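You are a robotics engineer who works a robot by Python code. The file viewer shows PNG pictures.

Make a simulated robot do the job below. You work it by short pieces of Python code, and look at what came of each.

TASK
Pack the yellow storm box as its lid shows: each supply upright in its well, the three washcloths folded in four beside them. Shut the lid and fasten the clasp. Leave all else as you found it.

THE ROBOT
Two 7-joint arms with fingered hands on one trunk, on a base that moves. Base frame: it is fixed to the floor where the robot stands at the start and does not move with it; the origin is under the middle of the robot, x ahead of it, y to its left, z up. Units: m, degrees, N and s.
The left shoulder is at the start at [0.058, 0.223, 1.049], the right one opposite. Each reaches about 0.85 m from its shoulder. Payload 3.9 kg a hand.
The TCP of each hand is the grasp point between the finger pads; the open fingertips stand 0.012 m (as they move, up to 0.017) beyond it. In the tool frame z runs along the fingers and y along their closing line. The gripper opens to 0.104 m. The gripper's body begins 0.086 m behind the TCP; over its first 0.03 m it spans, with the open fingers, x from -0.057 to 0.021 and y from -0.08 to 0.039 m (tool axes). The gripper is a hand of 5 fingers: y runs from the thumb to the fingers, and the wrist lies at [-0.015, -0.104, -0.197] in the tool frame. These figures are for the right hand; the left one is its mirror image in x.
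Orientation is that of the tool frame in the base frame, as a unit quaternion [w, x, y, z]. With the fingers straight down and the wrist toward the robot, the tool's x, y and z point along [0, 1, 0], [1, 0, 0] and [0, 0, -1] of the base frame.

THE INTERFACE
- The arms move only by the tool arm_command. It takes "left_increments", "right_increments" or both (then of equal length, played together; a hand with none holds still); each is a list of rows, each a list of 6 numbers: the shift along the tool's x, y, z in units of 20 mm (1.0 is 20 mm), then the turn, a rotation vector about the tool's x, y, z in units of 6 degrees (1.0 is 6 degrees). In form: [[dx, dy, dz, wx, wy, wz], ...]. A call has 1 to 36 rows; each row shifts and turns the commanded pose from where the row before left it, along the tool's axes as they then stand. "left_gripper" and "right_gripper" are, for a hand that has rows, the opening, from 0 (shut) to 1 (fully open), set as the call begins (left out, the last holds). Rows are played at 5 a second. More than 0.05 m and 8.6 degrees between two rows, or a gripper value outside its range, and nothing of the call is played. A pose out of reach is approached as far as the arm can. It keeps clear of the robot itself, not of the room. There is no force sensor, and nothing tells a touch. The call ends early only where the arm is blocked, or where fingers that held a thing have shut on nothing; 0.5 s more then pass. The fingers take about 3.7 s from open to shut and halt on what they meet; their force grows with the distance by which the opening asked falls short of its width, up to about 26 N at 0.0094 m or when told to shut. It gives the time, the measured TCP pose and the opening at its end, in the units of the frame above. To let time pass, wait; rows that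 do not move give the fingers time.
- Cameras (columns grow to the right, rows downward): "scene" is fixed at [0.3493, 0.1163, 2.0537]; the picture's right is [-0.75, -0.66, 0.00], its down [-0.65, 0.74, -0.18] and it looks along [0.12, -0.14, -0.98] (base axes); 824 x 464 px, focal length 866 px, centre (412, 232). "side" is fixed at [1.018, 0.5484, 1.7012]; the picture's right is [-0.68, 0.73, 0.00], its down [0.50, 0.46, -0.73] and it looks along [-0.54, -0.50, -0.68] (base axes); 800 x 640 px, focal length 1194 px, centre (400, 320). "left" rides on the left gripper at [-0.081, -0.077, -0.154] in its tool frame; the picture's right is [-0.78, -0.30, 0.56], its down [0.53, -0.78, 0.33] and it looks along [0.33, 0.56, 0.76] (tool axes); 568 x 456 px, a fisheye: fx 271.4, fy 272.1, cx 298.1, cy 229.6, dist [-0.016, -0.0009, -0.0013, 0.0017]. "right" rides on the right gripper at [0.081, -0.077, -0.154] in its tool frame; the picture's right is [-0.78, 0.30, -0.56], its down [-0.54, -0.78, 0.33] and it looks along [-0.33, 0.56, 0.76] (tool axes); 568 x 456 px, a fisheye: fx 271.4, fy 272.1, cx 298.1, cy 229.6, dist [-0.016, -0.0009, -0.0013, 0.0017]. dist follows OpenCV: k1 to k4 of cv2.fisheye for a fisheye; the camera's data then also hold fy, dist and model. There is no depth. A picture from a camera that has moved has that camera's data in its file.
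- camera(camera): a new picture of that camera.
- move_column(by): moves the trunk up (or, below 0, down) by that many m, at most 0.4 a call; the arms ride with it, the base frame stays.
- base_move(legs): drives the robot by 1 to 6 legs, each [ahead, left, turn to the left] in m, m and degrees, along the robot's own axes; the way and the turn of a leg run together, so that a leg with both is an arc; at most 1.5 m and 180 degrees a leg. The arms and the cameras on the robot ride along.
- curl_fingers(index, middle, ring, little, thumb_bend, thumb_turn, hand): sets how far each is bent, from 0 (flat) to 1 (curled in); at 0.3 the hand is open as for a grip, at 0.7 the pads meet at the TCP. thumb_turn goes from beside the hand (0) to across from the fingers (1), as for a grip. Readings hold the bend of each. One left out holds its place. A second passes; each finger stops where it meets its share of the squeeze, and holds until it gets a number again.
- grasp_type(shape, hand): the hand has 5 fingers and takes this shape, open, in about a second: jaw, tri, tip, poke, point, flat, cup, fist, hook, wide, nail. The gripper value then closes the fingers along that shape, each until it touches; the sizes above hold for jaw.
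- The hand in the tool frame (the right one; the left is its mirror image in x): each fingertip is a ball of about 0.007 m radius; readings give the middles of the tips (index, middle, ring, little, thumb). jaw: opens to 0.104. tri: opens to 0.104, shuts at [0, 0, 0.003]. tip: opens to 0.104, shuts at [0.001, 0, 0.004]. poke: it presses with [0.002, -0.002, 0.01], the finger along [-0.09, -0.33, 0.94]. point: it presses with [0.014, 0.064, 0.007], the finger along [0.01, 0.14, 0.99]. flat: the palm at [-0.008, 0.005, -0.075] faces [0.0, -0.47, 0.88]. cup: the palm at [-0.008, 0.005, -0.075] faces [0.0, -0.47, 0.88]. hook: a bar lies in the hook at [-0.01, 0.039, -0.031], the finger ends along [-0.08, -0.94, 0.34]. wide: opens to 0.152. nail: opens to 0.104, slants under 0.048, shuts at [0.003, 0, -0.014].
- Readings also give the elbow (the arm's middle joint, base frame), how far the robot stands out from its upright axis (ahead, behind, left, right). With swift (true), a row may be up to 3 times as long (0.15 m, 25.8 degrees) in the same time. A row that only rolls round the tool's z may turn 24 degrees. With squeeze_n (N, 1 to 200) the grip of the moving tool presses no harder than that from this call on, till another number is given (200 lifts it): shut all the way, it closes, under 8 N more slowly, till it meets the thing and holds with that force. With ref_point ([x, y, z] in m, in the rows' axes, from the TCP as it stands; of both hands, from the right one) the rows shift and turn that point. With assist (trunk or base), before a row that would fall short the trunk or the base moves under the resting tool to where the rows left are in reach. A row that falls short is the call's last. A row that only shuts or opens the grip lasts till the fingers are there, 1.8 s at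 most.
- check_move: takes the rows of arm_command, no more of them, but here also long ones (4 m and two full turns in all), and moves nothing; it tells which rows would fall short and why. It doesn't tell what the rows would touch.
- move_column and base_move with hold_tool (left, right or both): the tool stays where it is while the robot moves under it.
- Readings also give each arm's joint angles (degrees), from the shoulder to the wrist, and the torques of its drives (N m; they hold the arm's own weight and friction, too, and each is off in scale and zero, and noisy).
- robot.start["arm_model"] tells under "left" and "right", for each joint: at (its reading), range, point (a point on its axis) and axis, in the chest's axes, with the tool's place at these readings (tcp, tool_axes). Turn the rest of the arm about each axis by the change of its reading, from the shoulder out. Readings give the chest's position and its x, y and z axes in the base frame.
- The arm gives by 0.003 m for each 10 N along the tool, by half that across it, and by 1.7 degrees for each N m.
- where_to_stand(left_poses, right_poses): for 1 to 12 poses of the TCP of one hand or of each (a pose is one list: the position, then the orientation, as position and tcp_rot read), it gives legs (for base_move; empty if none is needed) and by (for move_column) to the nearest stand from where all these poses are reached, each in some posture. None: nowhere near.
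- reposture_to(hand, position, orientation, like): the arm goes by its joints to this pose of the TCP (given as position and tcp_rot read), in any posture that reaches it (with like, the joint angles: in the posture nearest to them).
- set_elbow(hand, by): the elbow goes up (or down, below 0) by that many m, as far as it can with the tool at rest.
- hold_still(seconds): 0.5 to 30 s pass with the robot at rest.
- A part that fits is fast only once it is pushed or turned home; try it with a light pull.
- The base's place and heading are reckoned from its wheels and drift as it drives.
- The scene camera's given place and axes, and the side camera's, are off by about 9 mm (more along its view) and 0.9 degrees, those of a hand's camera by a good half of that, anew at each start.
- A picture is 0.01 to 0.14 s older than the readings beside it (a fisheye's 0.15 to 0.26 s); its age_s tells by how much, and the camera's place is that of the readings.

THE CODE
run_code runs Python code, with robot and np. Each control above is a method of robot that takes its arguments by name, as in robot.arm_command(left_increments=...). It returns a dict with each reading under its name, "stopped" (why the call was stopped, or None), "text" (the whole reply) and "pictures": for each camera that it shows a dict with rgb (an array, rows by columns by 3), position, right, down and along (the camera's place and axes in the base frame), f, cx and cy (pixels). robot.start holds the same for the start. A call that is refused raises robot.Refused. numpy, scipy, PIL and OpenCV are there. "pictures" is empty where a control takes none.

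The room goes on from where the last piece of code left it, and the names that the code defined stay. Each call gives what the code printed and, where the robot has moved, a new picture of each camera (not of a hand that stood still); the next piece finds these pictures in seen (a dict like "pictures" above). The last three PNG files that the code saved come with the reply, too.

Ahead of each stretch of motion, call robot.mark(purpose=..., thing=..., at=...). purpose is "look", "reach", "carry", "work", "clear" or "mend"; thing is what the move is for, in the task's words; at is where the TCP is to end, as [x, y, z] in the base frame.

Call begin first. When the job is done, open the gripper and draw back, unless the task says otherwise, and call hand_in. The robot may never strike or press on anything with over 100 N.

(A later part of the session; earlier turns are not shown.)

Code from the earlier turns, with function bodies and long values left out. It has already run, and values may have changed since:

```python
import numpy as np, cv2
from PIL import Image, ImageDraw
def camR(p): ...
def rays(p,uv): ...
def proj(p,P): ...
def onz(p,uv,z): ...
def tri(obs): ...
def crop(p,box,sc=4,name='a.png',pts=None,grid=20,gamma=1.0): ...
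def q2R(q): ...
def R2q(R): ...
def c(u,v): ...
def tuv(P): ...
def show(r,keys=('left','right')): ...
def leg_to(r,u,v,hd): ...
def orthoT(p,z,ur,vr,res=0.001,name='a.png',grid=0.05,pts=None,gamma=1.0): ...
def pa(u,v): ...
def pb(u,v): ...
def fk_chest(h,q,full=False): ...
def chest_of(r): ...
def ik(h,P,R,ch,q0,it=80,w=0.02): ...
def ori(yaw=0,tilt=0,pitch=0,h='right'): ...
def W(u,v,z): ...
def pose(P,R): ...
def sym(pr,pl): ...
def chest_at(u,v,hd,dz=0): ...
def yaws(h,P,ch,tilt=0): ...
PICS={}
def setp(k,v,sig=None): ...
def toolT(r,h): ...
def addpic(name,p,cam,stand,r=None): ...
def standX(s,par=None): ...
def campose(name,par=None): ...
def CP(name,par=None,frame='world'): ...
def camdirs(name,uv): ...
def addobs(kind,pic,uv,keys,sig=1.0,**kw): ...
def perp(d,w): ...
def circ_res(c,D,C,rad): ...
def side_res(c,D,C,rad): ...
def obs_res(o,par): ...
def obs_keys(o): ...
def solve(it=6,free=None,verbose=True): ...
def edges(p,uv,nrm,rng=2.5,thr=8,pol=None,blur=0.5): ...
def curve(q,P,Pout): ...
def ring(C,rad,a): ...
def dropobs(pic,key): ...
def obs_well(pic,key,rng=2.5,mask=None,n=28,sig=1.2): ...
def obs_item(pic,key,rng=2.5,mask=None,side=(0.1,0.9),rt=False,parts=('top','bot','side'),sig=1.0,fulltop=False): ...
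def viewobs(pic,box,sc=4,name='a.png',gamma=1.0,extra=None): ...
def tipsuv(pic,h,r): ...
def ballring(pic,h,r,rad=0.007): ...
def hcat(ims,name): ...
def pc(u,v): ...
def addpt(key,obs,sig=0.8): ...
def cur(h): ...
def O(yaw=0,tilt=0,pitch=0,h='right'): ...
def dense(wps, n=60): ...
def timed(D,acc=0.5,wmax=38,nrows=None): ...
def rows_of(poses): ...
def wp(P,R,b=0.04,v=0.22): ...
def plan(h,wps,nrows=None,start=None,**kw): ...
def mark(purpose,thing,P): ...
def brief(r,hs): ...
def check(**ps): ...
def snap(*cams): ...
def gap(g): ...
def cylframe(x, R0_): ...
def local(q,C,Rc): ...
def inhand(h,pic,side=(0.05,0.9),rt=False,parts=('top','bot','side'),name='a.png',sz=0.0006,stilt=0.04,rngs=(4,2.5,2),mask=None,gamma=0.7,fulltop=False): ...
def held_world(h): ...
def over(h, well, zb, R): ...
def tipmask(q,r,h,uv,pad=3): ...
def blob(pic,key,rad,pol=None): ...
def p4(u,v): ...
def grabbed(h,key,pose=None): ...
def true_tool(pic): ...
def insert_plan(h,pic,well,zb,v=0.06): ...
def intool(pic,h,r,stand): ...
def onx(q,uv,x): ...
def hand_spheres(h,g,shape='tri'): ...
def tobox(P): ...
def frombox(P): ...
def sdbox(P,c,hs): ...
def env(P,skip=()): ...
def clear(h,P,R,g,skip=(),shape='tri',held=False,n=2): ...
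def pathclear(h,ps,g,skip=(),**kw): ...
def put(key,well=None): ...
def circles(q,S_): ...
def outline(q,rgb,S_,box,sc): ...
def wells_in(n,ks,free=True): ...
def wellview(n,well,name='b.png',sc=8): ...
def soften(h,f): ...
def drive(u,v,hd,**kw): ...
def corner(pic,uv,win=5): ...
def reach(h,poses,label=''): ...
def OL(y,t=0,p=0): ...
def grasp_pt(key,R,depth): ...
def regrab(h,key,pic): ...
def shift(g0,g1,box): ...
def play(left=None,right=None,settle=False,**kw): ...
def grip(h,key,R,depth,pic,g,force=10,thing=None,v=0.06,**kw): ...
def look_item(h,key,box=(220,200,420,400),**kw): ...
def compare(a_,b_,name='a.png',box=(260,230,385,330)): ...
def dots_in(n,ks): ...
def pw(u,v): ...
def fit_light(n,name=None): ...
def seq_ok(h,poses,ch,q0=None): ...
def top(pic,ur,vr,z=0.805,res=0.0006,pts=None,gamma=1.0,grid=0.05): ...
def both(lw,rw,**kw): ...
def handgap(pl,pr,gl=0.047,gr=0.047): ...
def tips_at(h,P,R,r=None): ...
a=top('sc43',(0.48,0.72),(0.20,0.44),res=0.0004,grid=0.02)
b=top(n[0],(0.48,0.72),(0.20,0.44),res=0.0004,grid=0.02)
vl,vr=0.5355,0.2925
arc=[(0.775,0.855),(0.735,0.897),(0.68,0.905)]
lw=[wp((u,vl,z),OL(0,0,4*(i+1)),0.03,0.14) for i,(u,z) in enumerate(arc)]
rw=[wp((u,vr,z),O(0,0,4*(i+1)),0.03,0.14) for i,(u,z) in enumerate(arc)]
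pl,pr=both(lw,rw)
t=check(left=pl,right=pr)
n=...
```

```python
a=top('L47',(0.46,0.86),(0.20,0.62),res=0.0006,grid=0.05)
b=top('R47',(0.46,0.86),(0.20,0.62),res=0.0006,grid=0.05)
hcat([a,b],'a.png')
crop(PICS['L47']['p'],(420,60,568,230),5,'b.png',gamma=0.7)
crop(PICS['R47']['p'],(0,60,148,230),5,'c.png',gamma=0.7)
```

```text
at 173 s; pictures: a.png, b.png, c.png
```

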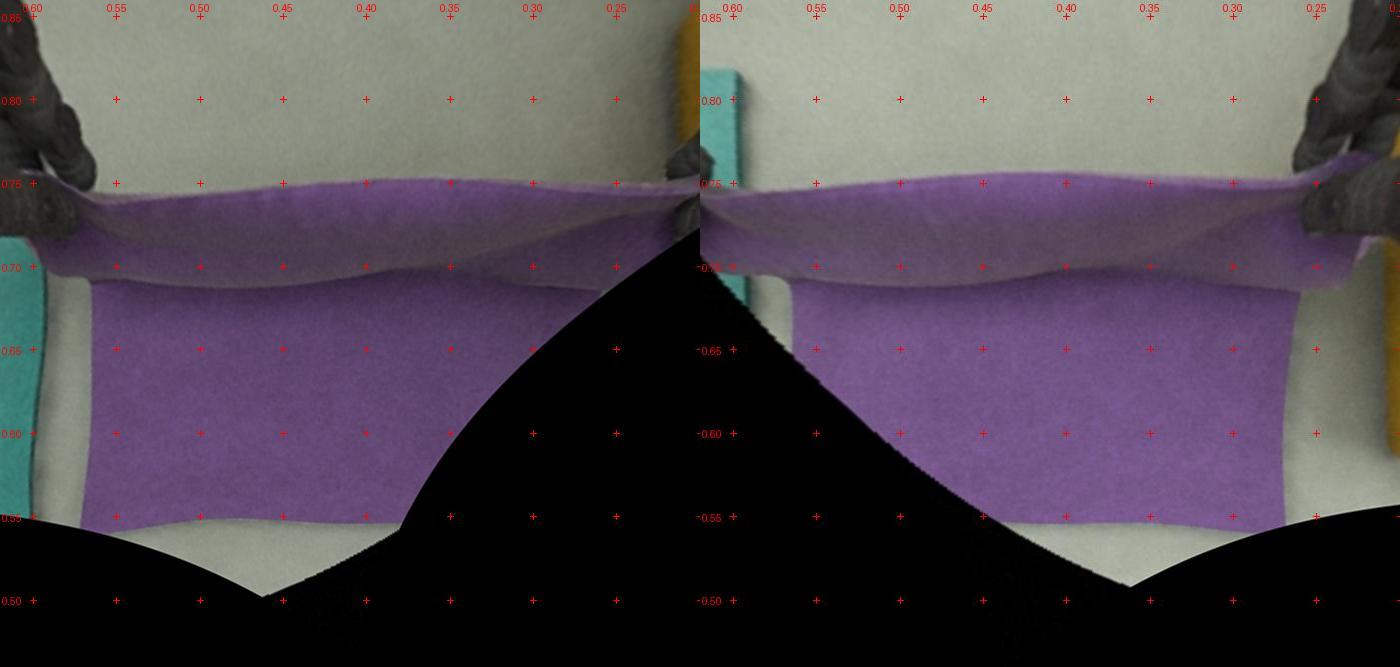

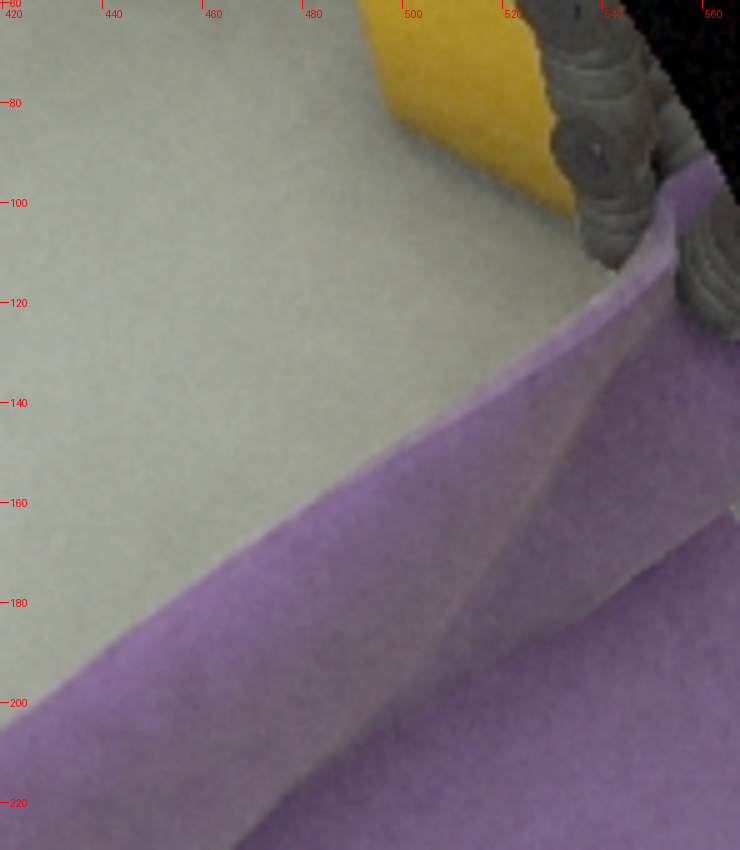

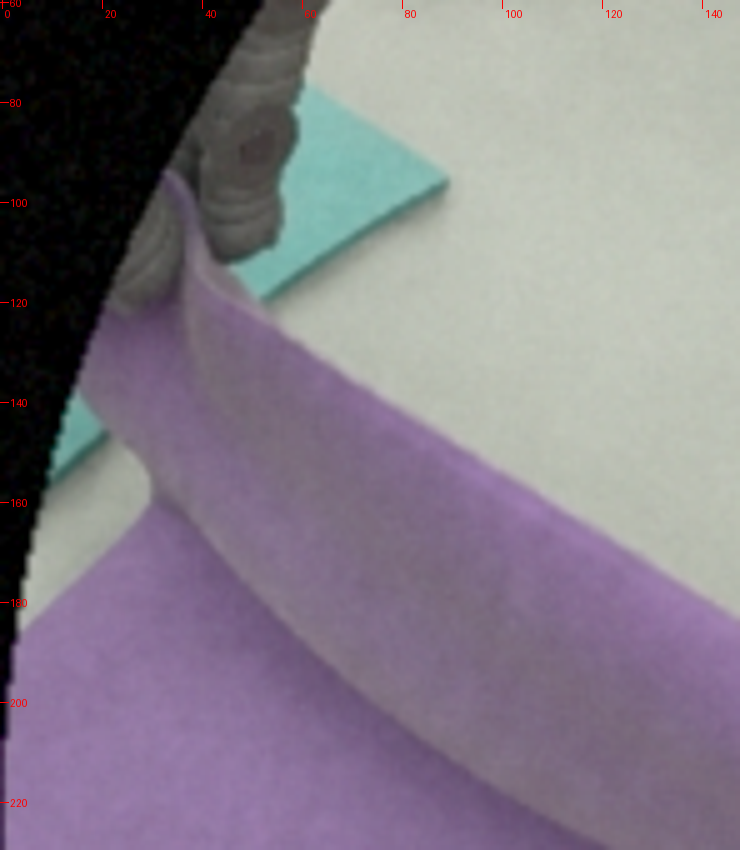

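```python
arc=[(0.63,0.888),(0.592,0.852),(0.578,0.832)]
lw=[wp((u,vl+0.002*i,z),OL(0,0,12-2*i),0.03,0.12) for i,(u,z) in enumerate(arc)]
rw=[wp((u,vr+0.002*i,z),O(0,0,12-2*i),0.03,0.12) for i,(u,z) in enumerate(arc)]
pl,pr=both(lw,rw); print(len(pl)); t=check(left=pl,right=pr); pathclear('right',pr,0.0,skip=('table',))
if 'fall short' not in t:
    mark('work','purple washcloth',(0.578,vr,0.832))
    r=play(left=pl,right=pr,settle=True)
    n=snap('left','right')
    hcat([Image.fromarray(PICS[k]['p']['rgb']).resize((852,684)) for k in n],'a.png')
    hcat([top(k,(0.44,0.80),(0.20,0.62),z=0.812,res=0.0006) for k in n],'b.png')
```

```text
8
check: every row is in reach
left fingertips at the last pose, as now bent (base frame): [[0.467, 0.632, 0.827], [0.464, 0.65, 0.828], [0.444, 0.663, 0.896], [0.439, 0.674, 0.901], [0.452, 0.638, 0.825]]
right fingertips at the last pose, as now bent (base frame): [[0.512, 0.41, 0.827], [0.512, 0.392, 0.828], [0.5, 0.374, 0.896], [0.501, 0.362, 0.901], [0.497, 0.402, 0.826]]
clear mm (row): [(31.7, 'leftw', 6), (32.8, 'front', 6), (54.1, 'foam', 7), (76.5, 'floor', 7), (84.7, 'cell2', 5), (97.3, 'candle', 1)]
t 174.6 stopped None chest z 1.058
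 left [0.5786 0.5402 0.8317] y [0.99  0.001 0.143] z [ 0.143  0.002 -0.99 ] gap 0.0000 J [93.3, 50.2, -91.4, 131.4, 37.4, -82.5, 85.4] elbow [0.38 0.85 1.02]
 right [0.5784 0.2961 0.8318] y [0.989 0.001 0.145] z [ 0.145 -0.007 -0.989] gap 0.0000 J [94.1, 37.9, -92.2, 127.9, -142.4, 89.2, -88.9] elbow [ 0.42 -0.02  1.02]
pics ['L48', 'R48']
at 175 s; pictures: scene, right, left, side, a.png, b.png
```

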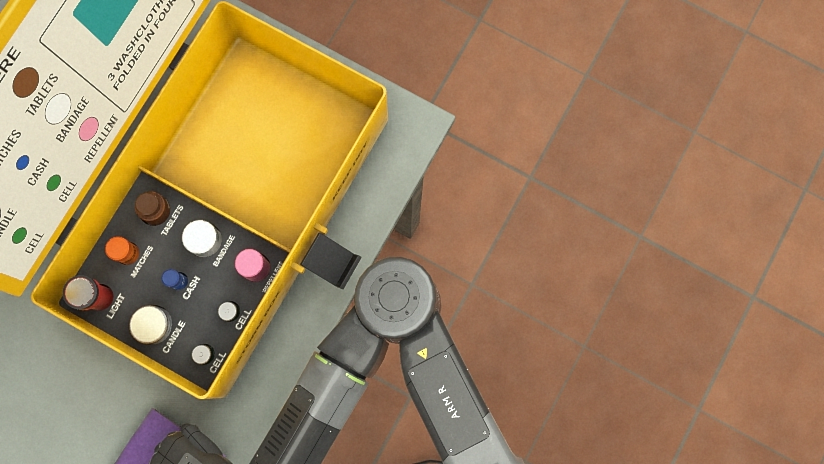

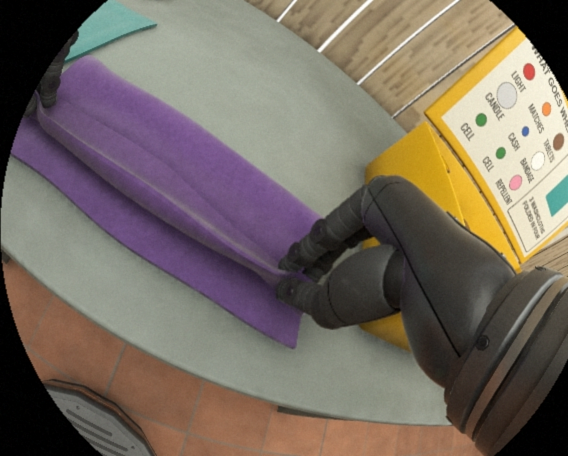

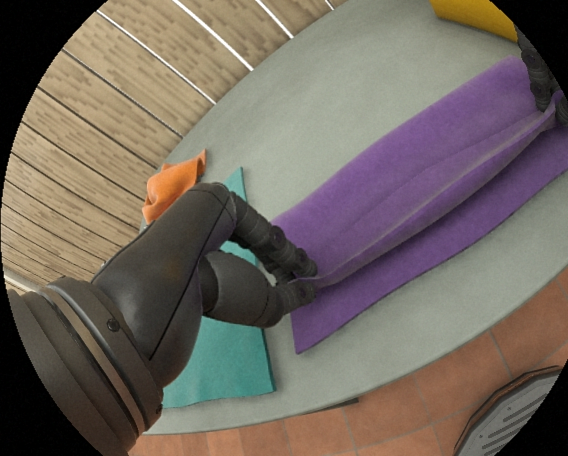

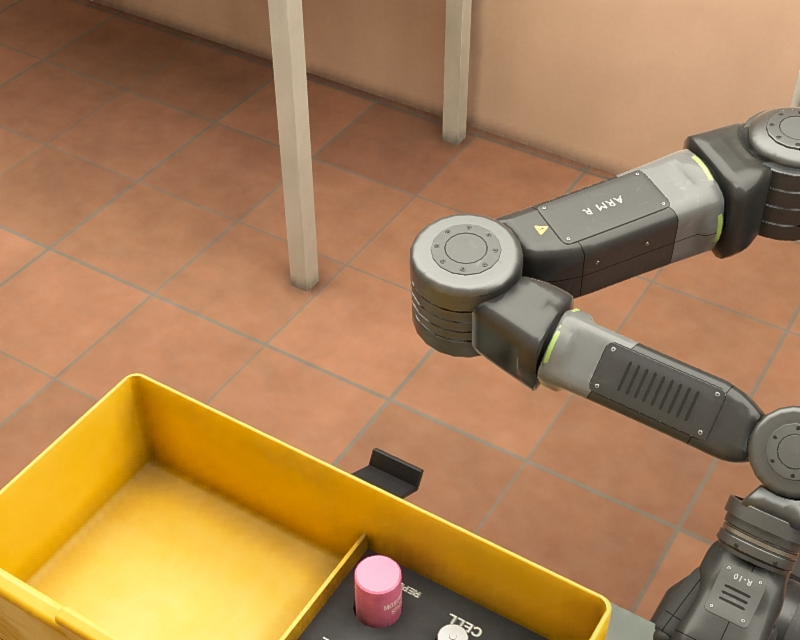

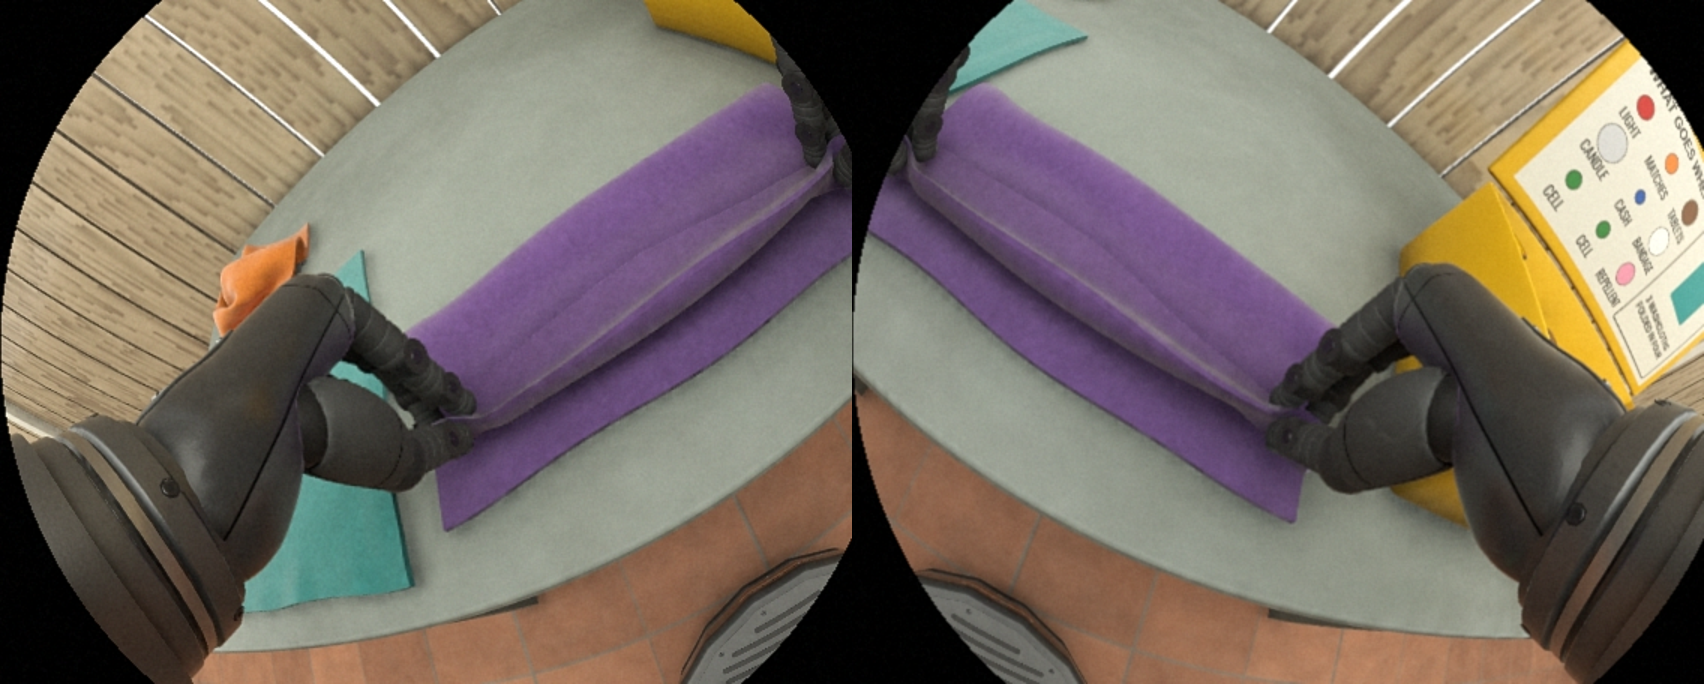

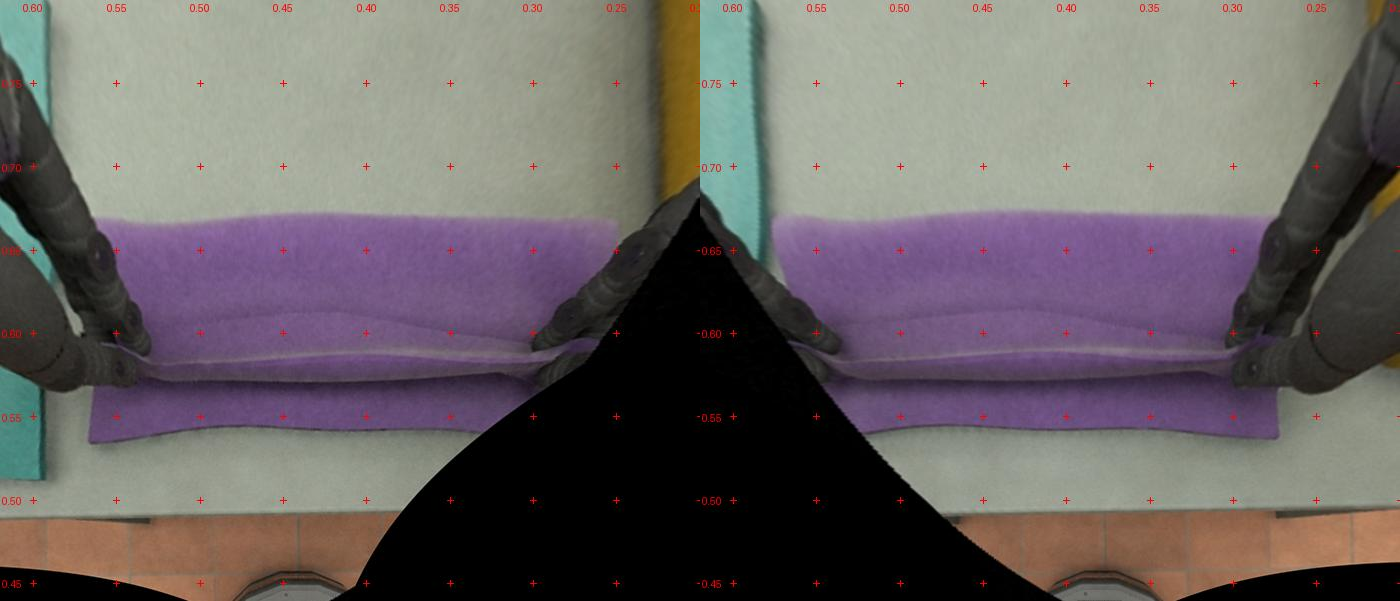

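```python
n=snap('scene')
a=top(n[0],(0.56,0.72),(0.22,0.38),z=0.812,res=0.0003,grid=0.02)
b=top('R48',(0.56,0.72),(0.22,0.38),z=0.812,res=0.0003,grid=0.02)
c=top('L48',(0.56,0.72),(0.22,0.38),z=0.812,res=0.0003,grid=0.02)
hcat([a,b,c],'a.png')
for k in (n[0],'R48','L48'): print(k,CP(k)['position'])
crop(PICS['R48']['p'],(0,30,160,190),5,'b.png',gamma=0.8)
```

```text
pics ['sc49']
sc49 [0.3696 0.0638 2.0496]
R48 [0.4796 0.378  0.9718]
L48 [0.4796 0.4549 0.976 ]
at 175 s; pictures: a.png, b.png
```

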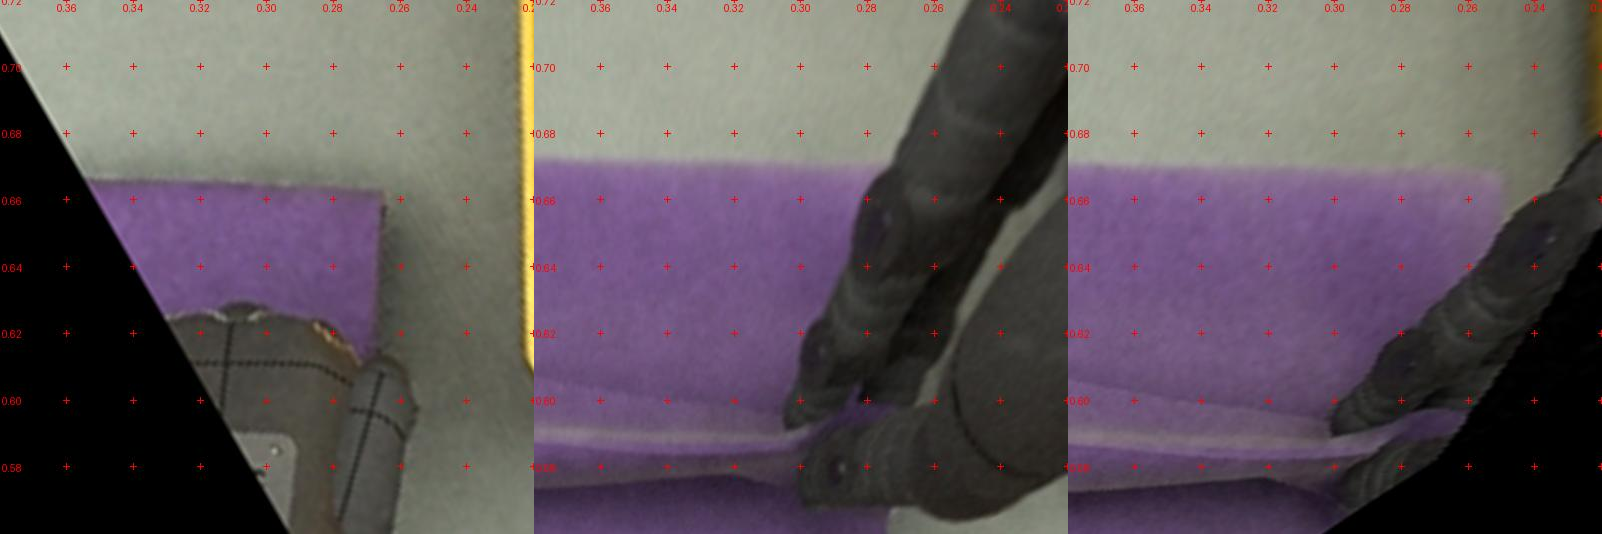

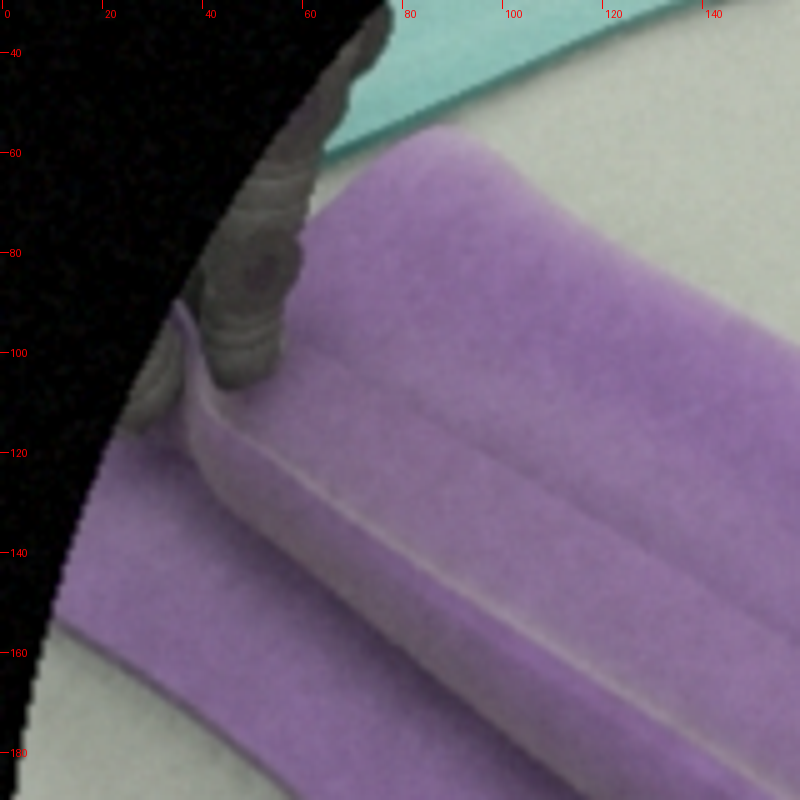

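```python
lw=[wp((0.60,0.540,0.842),OL(0,0,5),0.02,0.08),wp((0.619,0.540,0.838),OL(0,0,2),0,0.08)]
rw=[wp((0.60,0.296,0.842),O(0,0,5),0.02,0.08),wp((0.619,0.296,0.838),O(0,0,2),0,0.08)]
pl,pr=both(lw,rw); print(len(pl))
mark('work','purple washcloth',(0.619,0.296,0.838))
r=play(left=pl,right=pr,settle=True)
n=snap('left','right','scene')
hcat([top(k,(0.48,0.76),(0.20,0.62),z=0.812,res=0.0006) for k in n],'b.png')
```

```text
5
t 176.5 stopped None chest z 1.058
 left [0.6192 0.5394 0.8384] y [ 0.999 -0.003  0.032] z [ 0.032 -0.002 -0.999] gap 0.0000 J [96.6, 46.8, -89.8, 119.0, 49.5, -78.1, 76.3] elbow [0.39 0.84 1.04]
 right [0.6188 0.2964 0.8377] y [ 0.999 -0.001  0.036] z [ 0.036  0.004 -0.999] gap 0.0000 J [95.9, 36.5, -89.2, 116.1, -132.1, 83.3, -98.0] elbow [ 0.43 -0.01  1.03]
pics ['L50', 'R50', 'sc50']
at 177 s; pictures: scene, right, left, side
```

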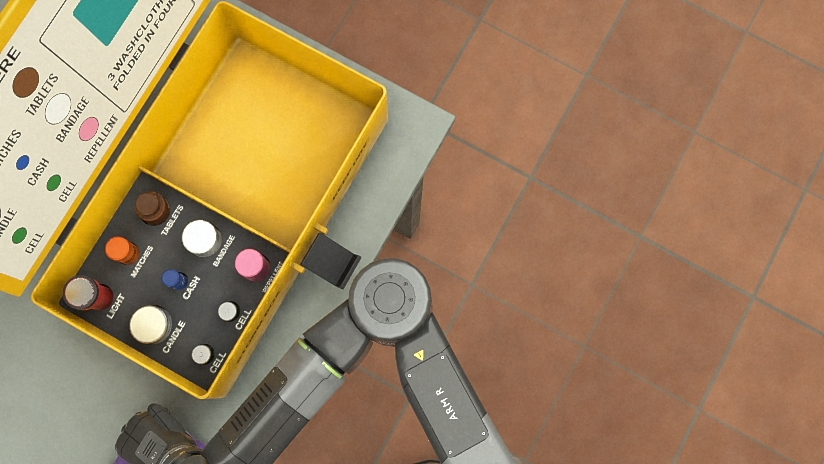

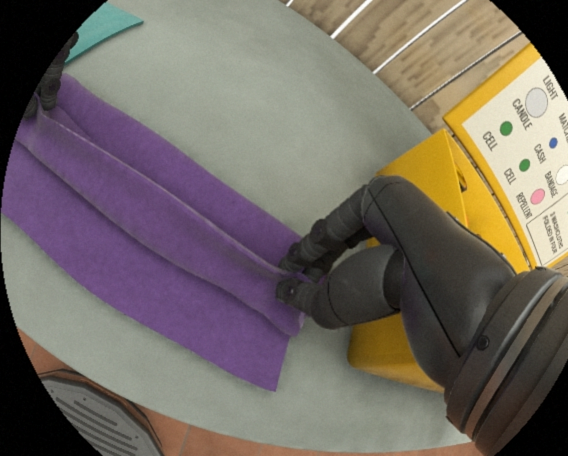

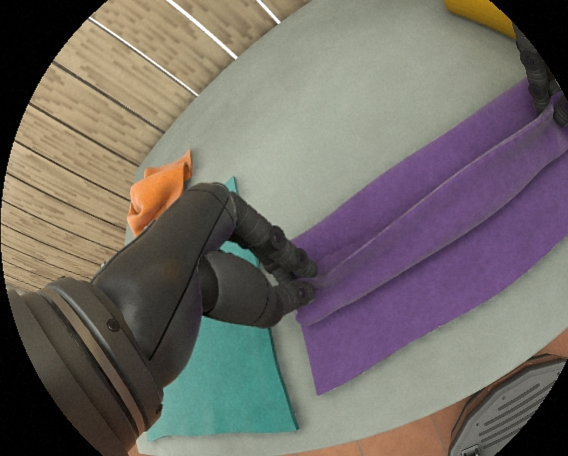

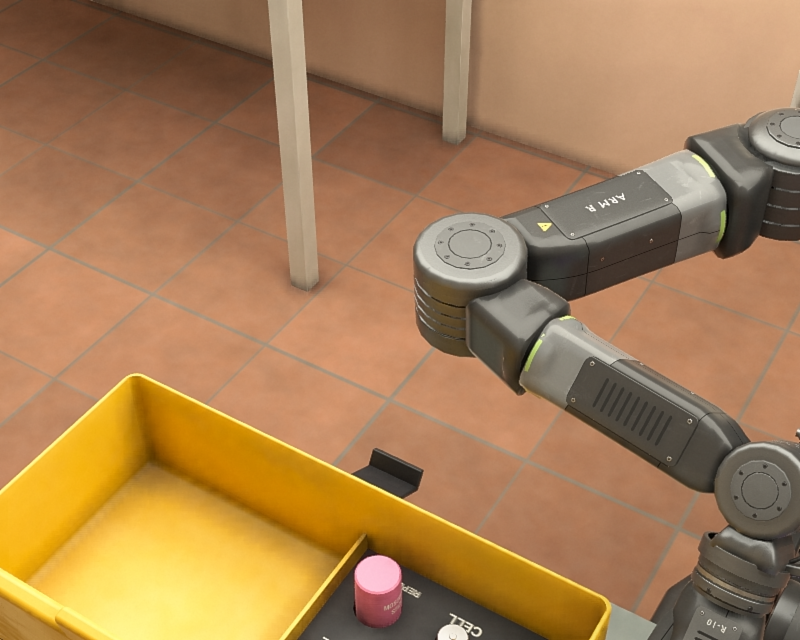

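```python
hcat([top(k,(0.48,0.76),(0.20,0.62),z=0.812,res=0.0006) for k in ('L50','R50')],'a.png')
crop(PICS['R50']['p'],(0,50,160,210),5,'c.png',gamma=0.8)
crop(PICS['L50']['p'],(260,230,420,400),5,'d.png',gamma=0.8)
```

```text
at 177 s; pictures: a.png, c.png, d.png
```

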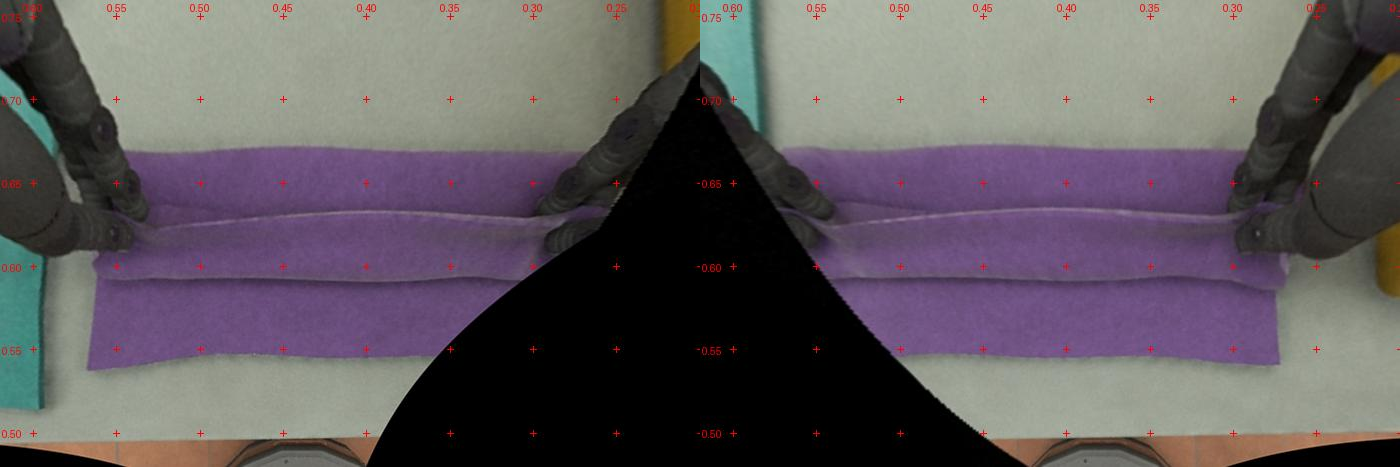

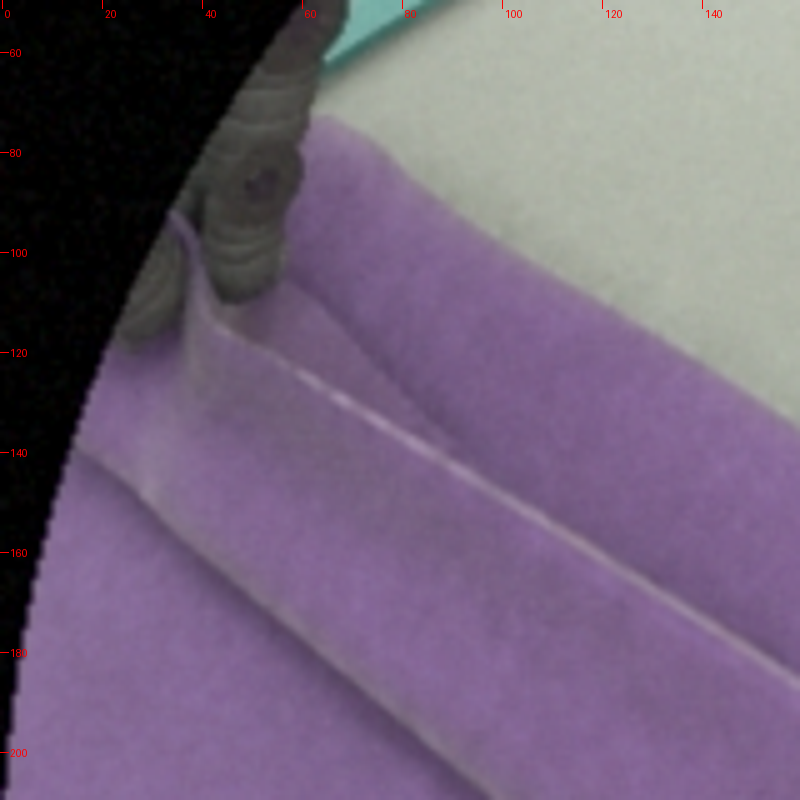

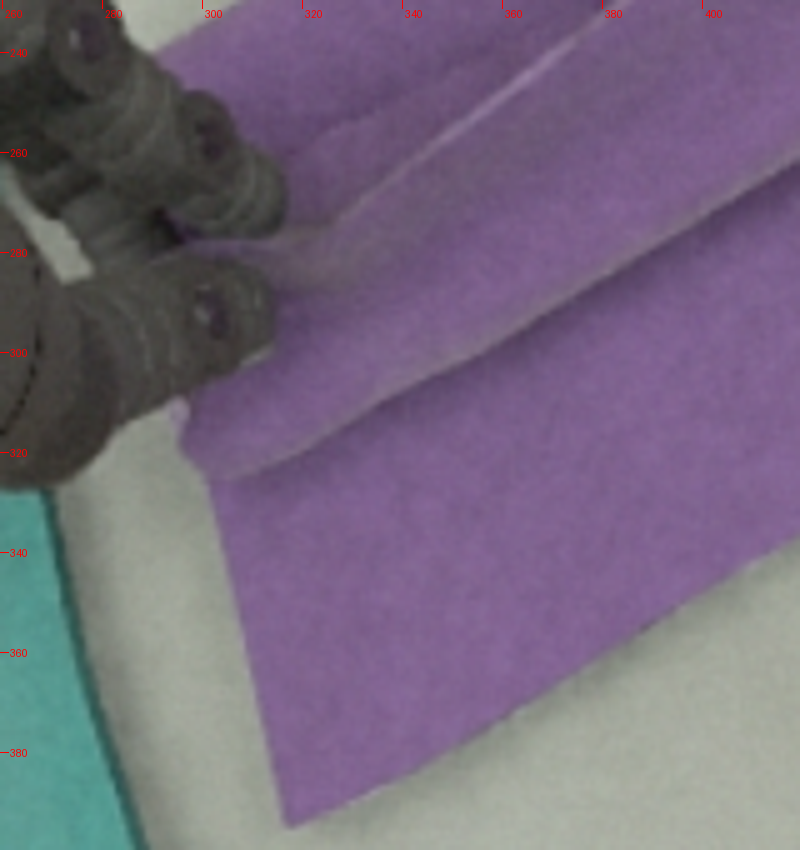

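```python
vl,vr=0.540,0.296
arc=[(0.635,0.93,5),(0.665,1.035,12),(0.745,1.062,15)]
lw=[wp((u,vl,z),OL(0,0,p),0.05,0.18) for (u,z,p) in arc]
rw=[wp((u,vr,z),O(0,0,p),0.05,0.18) for (u,z,p) in arc]
pl,pr=both(lw,rw,acc=0.3); print(len(pl)); t=check(left=pl,right=pr); pathclear('right',pr,0.0,skip=('table',))
print(robot.start['arm_model']['left'].keys() if isinstance(robot.start['arm_model']['left'],dict) else '')
print([j['range'] for j in robot.start['arm_model']['left']['joints']] if 'joints' in robot.start['arm_model']['left'] else robot.start['arm_model']['left'])
print([j['range'] for j in robot.start['arm_model']['right']['joints']] if 'joints' in robot.start['arm_model']['right'] else '')
```

```text
12
check: every row is in reach
left fingertips at the last pose, as now bent (base frame): [[0.631, 0.663, 1.059], [0.627, 0.681, 1.06], [0.599, 0.692, 1.125], [0.594, 0.703, 1.129], [0.616, 0.669, 1.055]]
right fingertips at the last pose, as now bent (base frame): [[0.676, 0.443, 1.058], [0.676, 0.424, 1.059], [0.657, 0.404, 1.124], [0.657, 0.392, 1.129], [0.661, 0.435, 1.055]]
clear mm (row): [(31.5, 'leftw', 1), (38.7, 'front', 1), (57.6, 'foam', 1), (74.1, 'cell2', 1), (123.4, 'candle', 4), (127.0, 'lid', 11)]
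dict_keys(['at', 'range', 'point', 'axis', 'slides', 'tcp', 'tool_axes'])
{'at': [106.91, 60.42, -61.11, 110.98, 77.46, -97.22, 46.12], 'range': [[-66.0, 170.0], [-23.0, 147.0], [-147.0, 147.0], [2.0, 144.0], [-164.0, 164.0], [-115.0, 115.0], [-172.0, 172.0]], 'point': [[0.0386, 0.1533, -0.0025], [0.0386, 0.2228, -0.0025], [0.085, 0.3083, 0.0117], [0.205, 0.499, 0.0586], [0.2547, 0.443, 0.123], [0.3326, 0.2959, 0.2438], [0.3727, 0.296, 0.2062]], 'axis': [[0.0, -1.0, -0.0003], [-0.2925, -0.0003, 0.9563], [-0.472, -0.8696, -0.1446], [0.6579, -0.2383, -0.7144], [-0.3788, 0.7151, -0.5875], [-0.4925, -0.6932, -0.5262], [-0.7297, -0.0006, 0.6838]], 'slides': [False, False, False, False, False, False, False], 'tcp': [0.4693, 0.2811, 0.0674], 'tool_axes': [[-0.0005, 1.0, 0.0003], [0.9852, 0.0005, 0.1713], [0.1713, 0.0004, -0.9852]]}
at 177 s; pictures: scene, side
```

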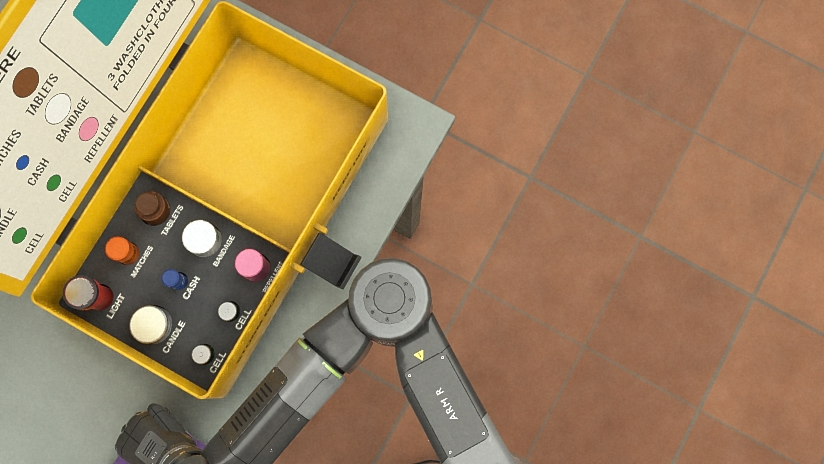

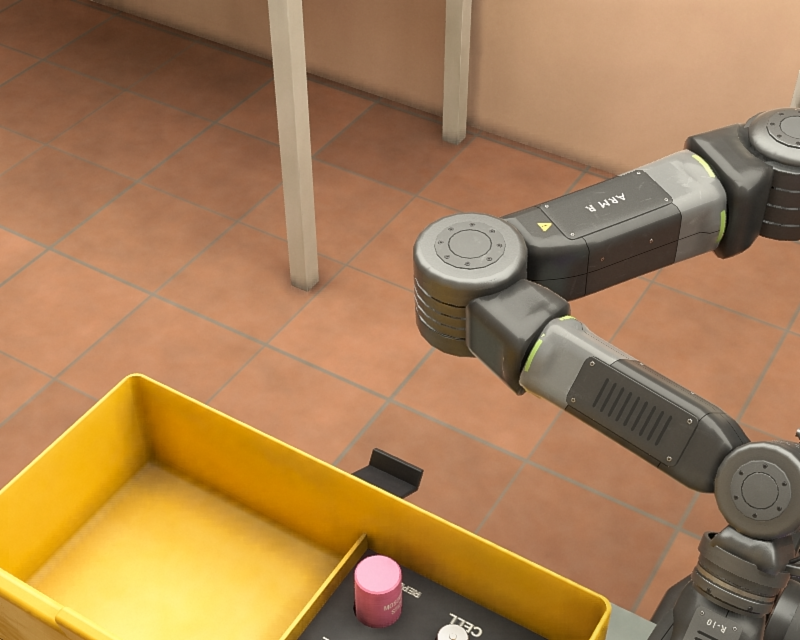

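```python
mark('mend','purple washcloth',(0.745,vr,1.062))
r=play(left=pl,right=pr,settle=True)
n=snap('left','right')
def pair(n,name='a.png'): hcat([Image.fromarray(PICS[k]['p']['rgb']).resize((852,684)) for k in n],name)
pair(n)
```

```text
t 179.7 stopped None chest z 1.058
 left [0.7447 0.5392 1.0624] y [ 0.966 -0.001  0.258] z [ 0.258  0.001 -0.966] gap 0.0000 J [114.6, 35.7, -79.5, 90.8, 59.7, -78.7, 55.3] elbow [0.42 0.79 1.12]
 right [0.7455 0.2961 1.0624] y [0.968 0.002 0.252] z [ 0.252 -0.    -0.968] gap 0.0000 J [114.4, 27.1, -79.0, 87.3, -122.5, 81.7, -120.8] elbow [0.44 0.03 1.13]
pics ['L51', 'R51']
at 181 s; pictures: scene, right, left, side, a.png
```

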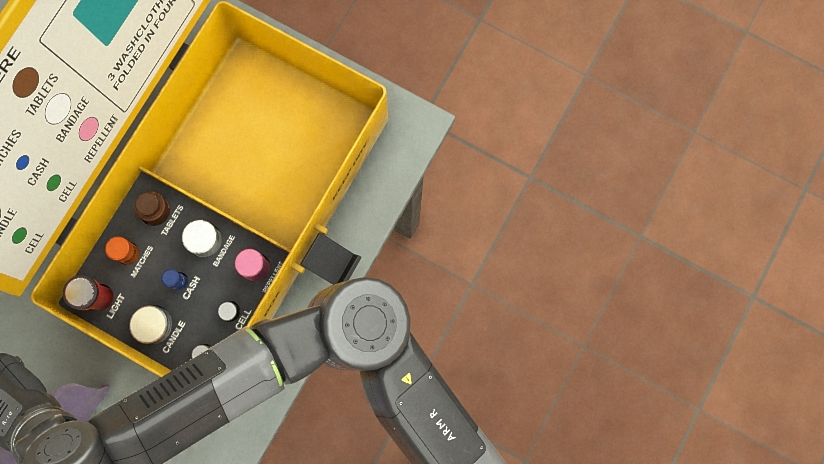

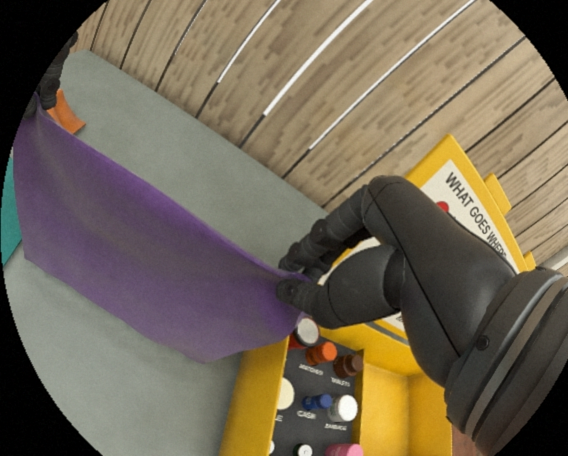

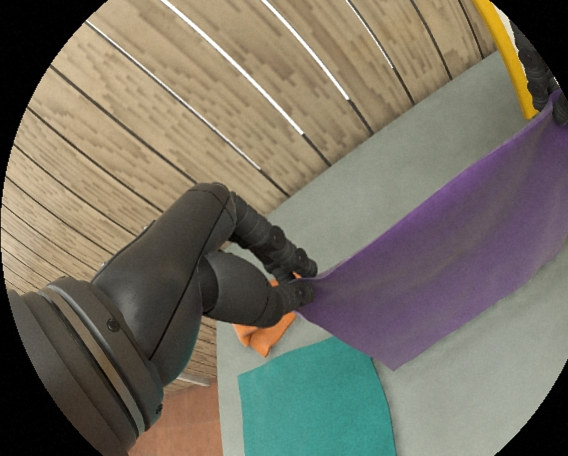

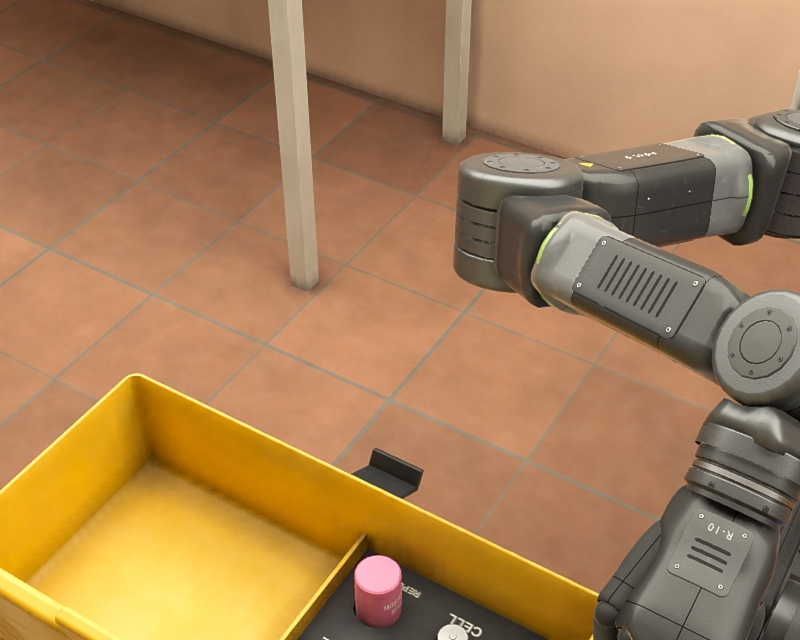

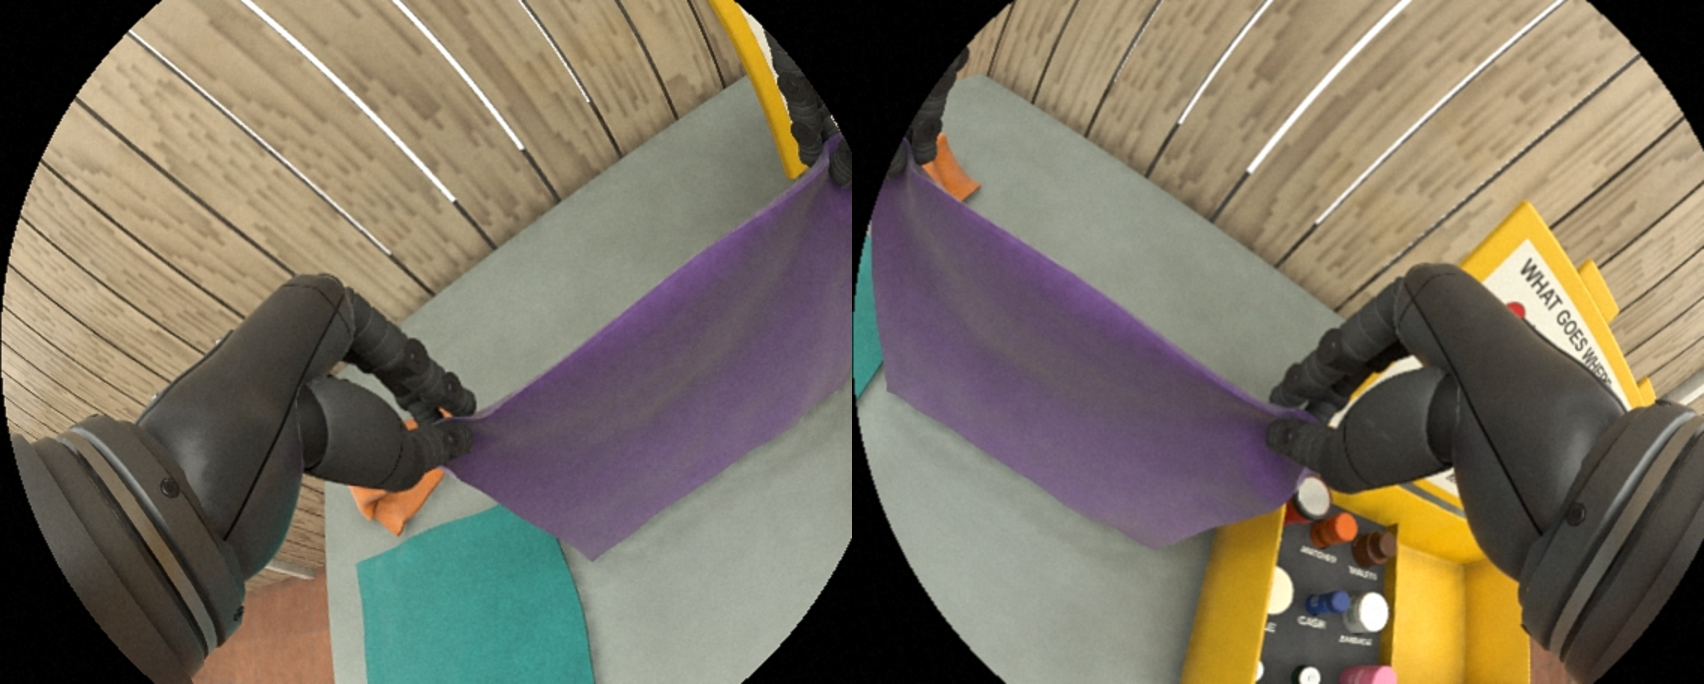

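```python
n2=snap('scene','left','right')
a=crop(PICS[n2[1]]['p'],(350,320,450,400),6,'x.jpg'); b=crop(PICS[n2[2]]['p'],(0,220,100,300),6,'y.jpg'); c=crop(PICS[n2[2]]['p'],(160,320,260,400),6,'z.jpg'); d=crop(PICS[n2[0]]['p'],(40,360,140,440),6,'w.jpg')
hcat([Image.open(f) for f in ('x.jpg','y.jpg')],'a.png'); hcat([Image.open(f) for f in ('z.jpg','w.jpg')],'b.png')
```

```text
pics ['sc52', 'L52', 'R52']
at 182 s; pictures: a.png, b.png
```

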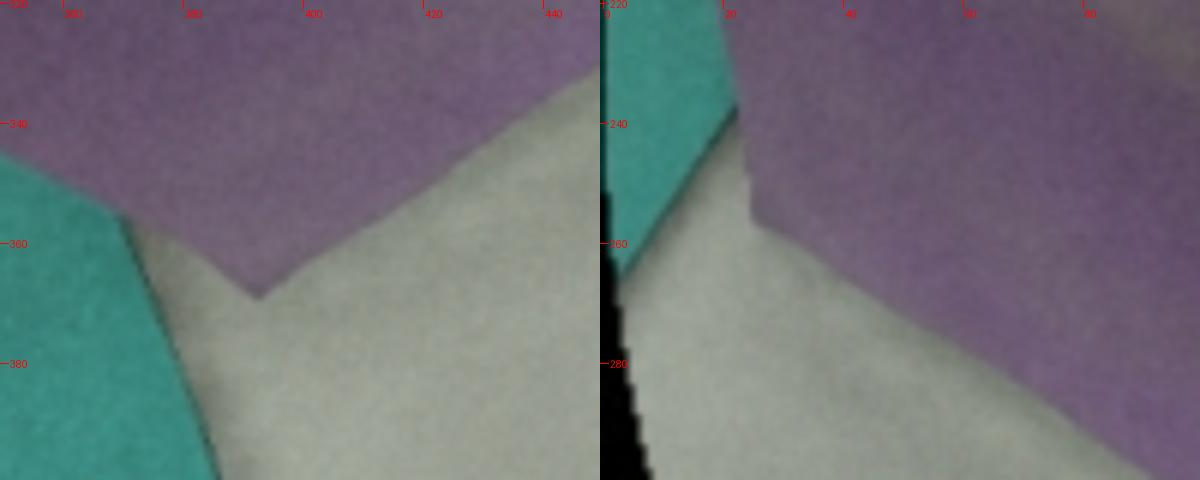

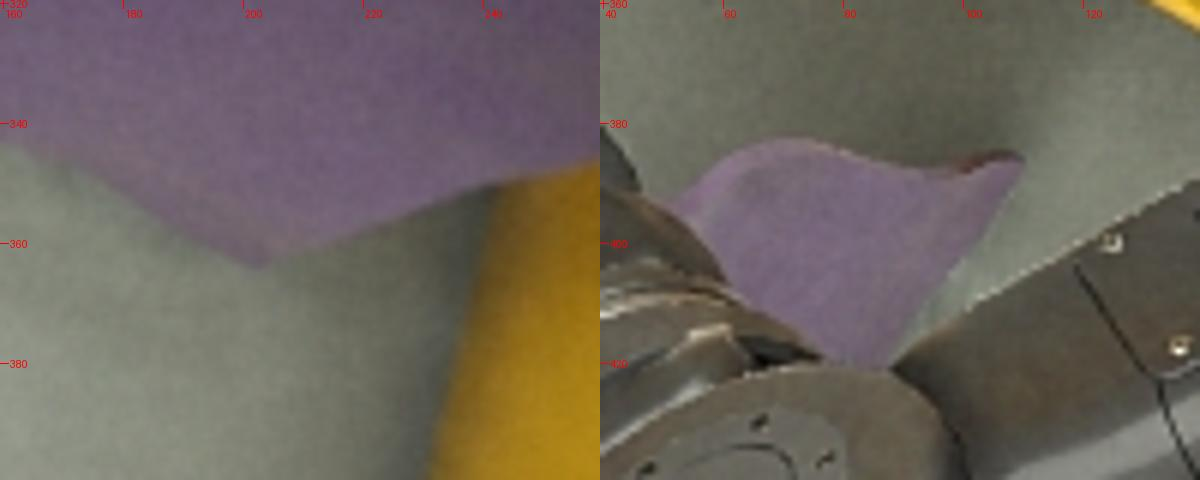

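```python
print(tri([(CP('L52'),(392.6,369.3)),(CP('R52'),(24.6,256))]))
print(tri([(CP('R52'),(202.5,364.3)),(CP('sc52'),(110.3,385.3))]))
```

```text
(array([0.7157, 0.5663, 0.8189]), array([0.0003, 0.0003]))
(array([0.7291, 0.2687, 0.8116]), array([0.0006, 0.0006]))
at 182 s; pictures: none, as the robot has not moved
```

```python
arc=[(0.685,1.030,12),(0.620,0.965,8),(0.548,0.893,4),(0.605,0.872,2)]
bl=[0.02,0.02,0.012,0]
lw=[wp((u,vl,z),OL(0,0,p),b,0.14) for (u,z,p),b in zip(arc,bl)]
rw=[wp((u,vr,z),O(0,0,p),b,0.14) for (u,z,p),b in zip(arc,bl)]
pl,pr=both(lw,rw,acc=0.3); print(len(pl),np.round([p[0][[0,2]] for p in pl],3)); t=check(left=pl,right=pr); pathclear('right',pr,0.0,skip=('table',))
if 'fall short' not in t:
    mark('work','purple washcloth',(0.605,vr,0.872))
    r=play(left=pl,right=pr,settle=True)
    n=snap('left','right')
    hcat([top(k,(0.48,0.80),(0.20,0.62),z=0.805,res=0.0006) for k in n],'a.png')
```

```text
15 [[0.744 1.062]
 [0.737 1.059]
 [0.721 1.05 ]
 [0.698 1.037]
 [0.677 1.022]
 [0.658 1.003]
 [0.64  0.985]
 [0.621 0.966]
 [0.603 0.948]
 [0.584 0.929]
 [0.566 0.911]
 [0.556 0.891]
 [0.58  0.881]
 [0.597 0.875]
 [0.605 0.872]]
check: every row is in reach
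left fingertips at the last pose, as now bent (base frame): [[0.493, 0.636, 0.867], [0.489, 0.655, 0.868], [0.477, 0.669, 0.937], [0.472, 0.68, 0.942], [0.477, 0.642, 0.867]]
right fingertips at the last pose, as now bent (base frame): [[0.539, 0.416, 0.866], [0.539, 0.397, 0.868], [0.534, 0.38, 0.937], [0.535, 0.368, 0.942], [0.523, 0.407, 0.867]]
clear mm (row): [(35.4, 'leftw', 14), (38.4, 'front', 12), (81.8, 'foam', 14), (91.2, 'cell2', 14), (99.7, 'floor', 13), (128.2, 'lid', 1)]
t 185.5 stopped None chest z 1.057
 left [0.6049 0.5397 0.8713] y [ 0.999 -0.003  0.034] z [ 0.034 -0.001 -0.999] gap 0.0000 J [100.9, 47.8, -88.3, 122.2, 54.2, -81.5, 76.7] elbow [0.39 0.84 1.05]
 right [0.6052 0.2956 0.8708] y [ 0.999 -0.004  0.041] z [ 0.041  0.    -0.999] gap 0.0000 J [100.1, 37.1, -87.7, 119.3, -127.7, 86.7, -97.2] elbow [ 0.43 -0.02  1.05]
pics ['L53', 'R53']
at 186 s; pictures: scene, right, left, side, a.png
```

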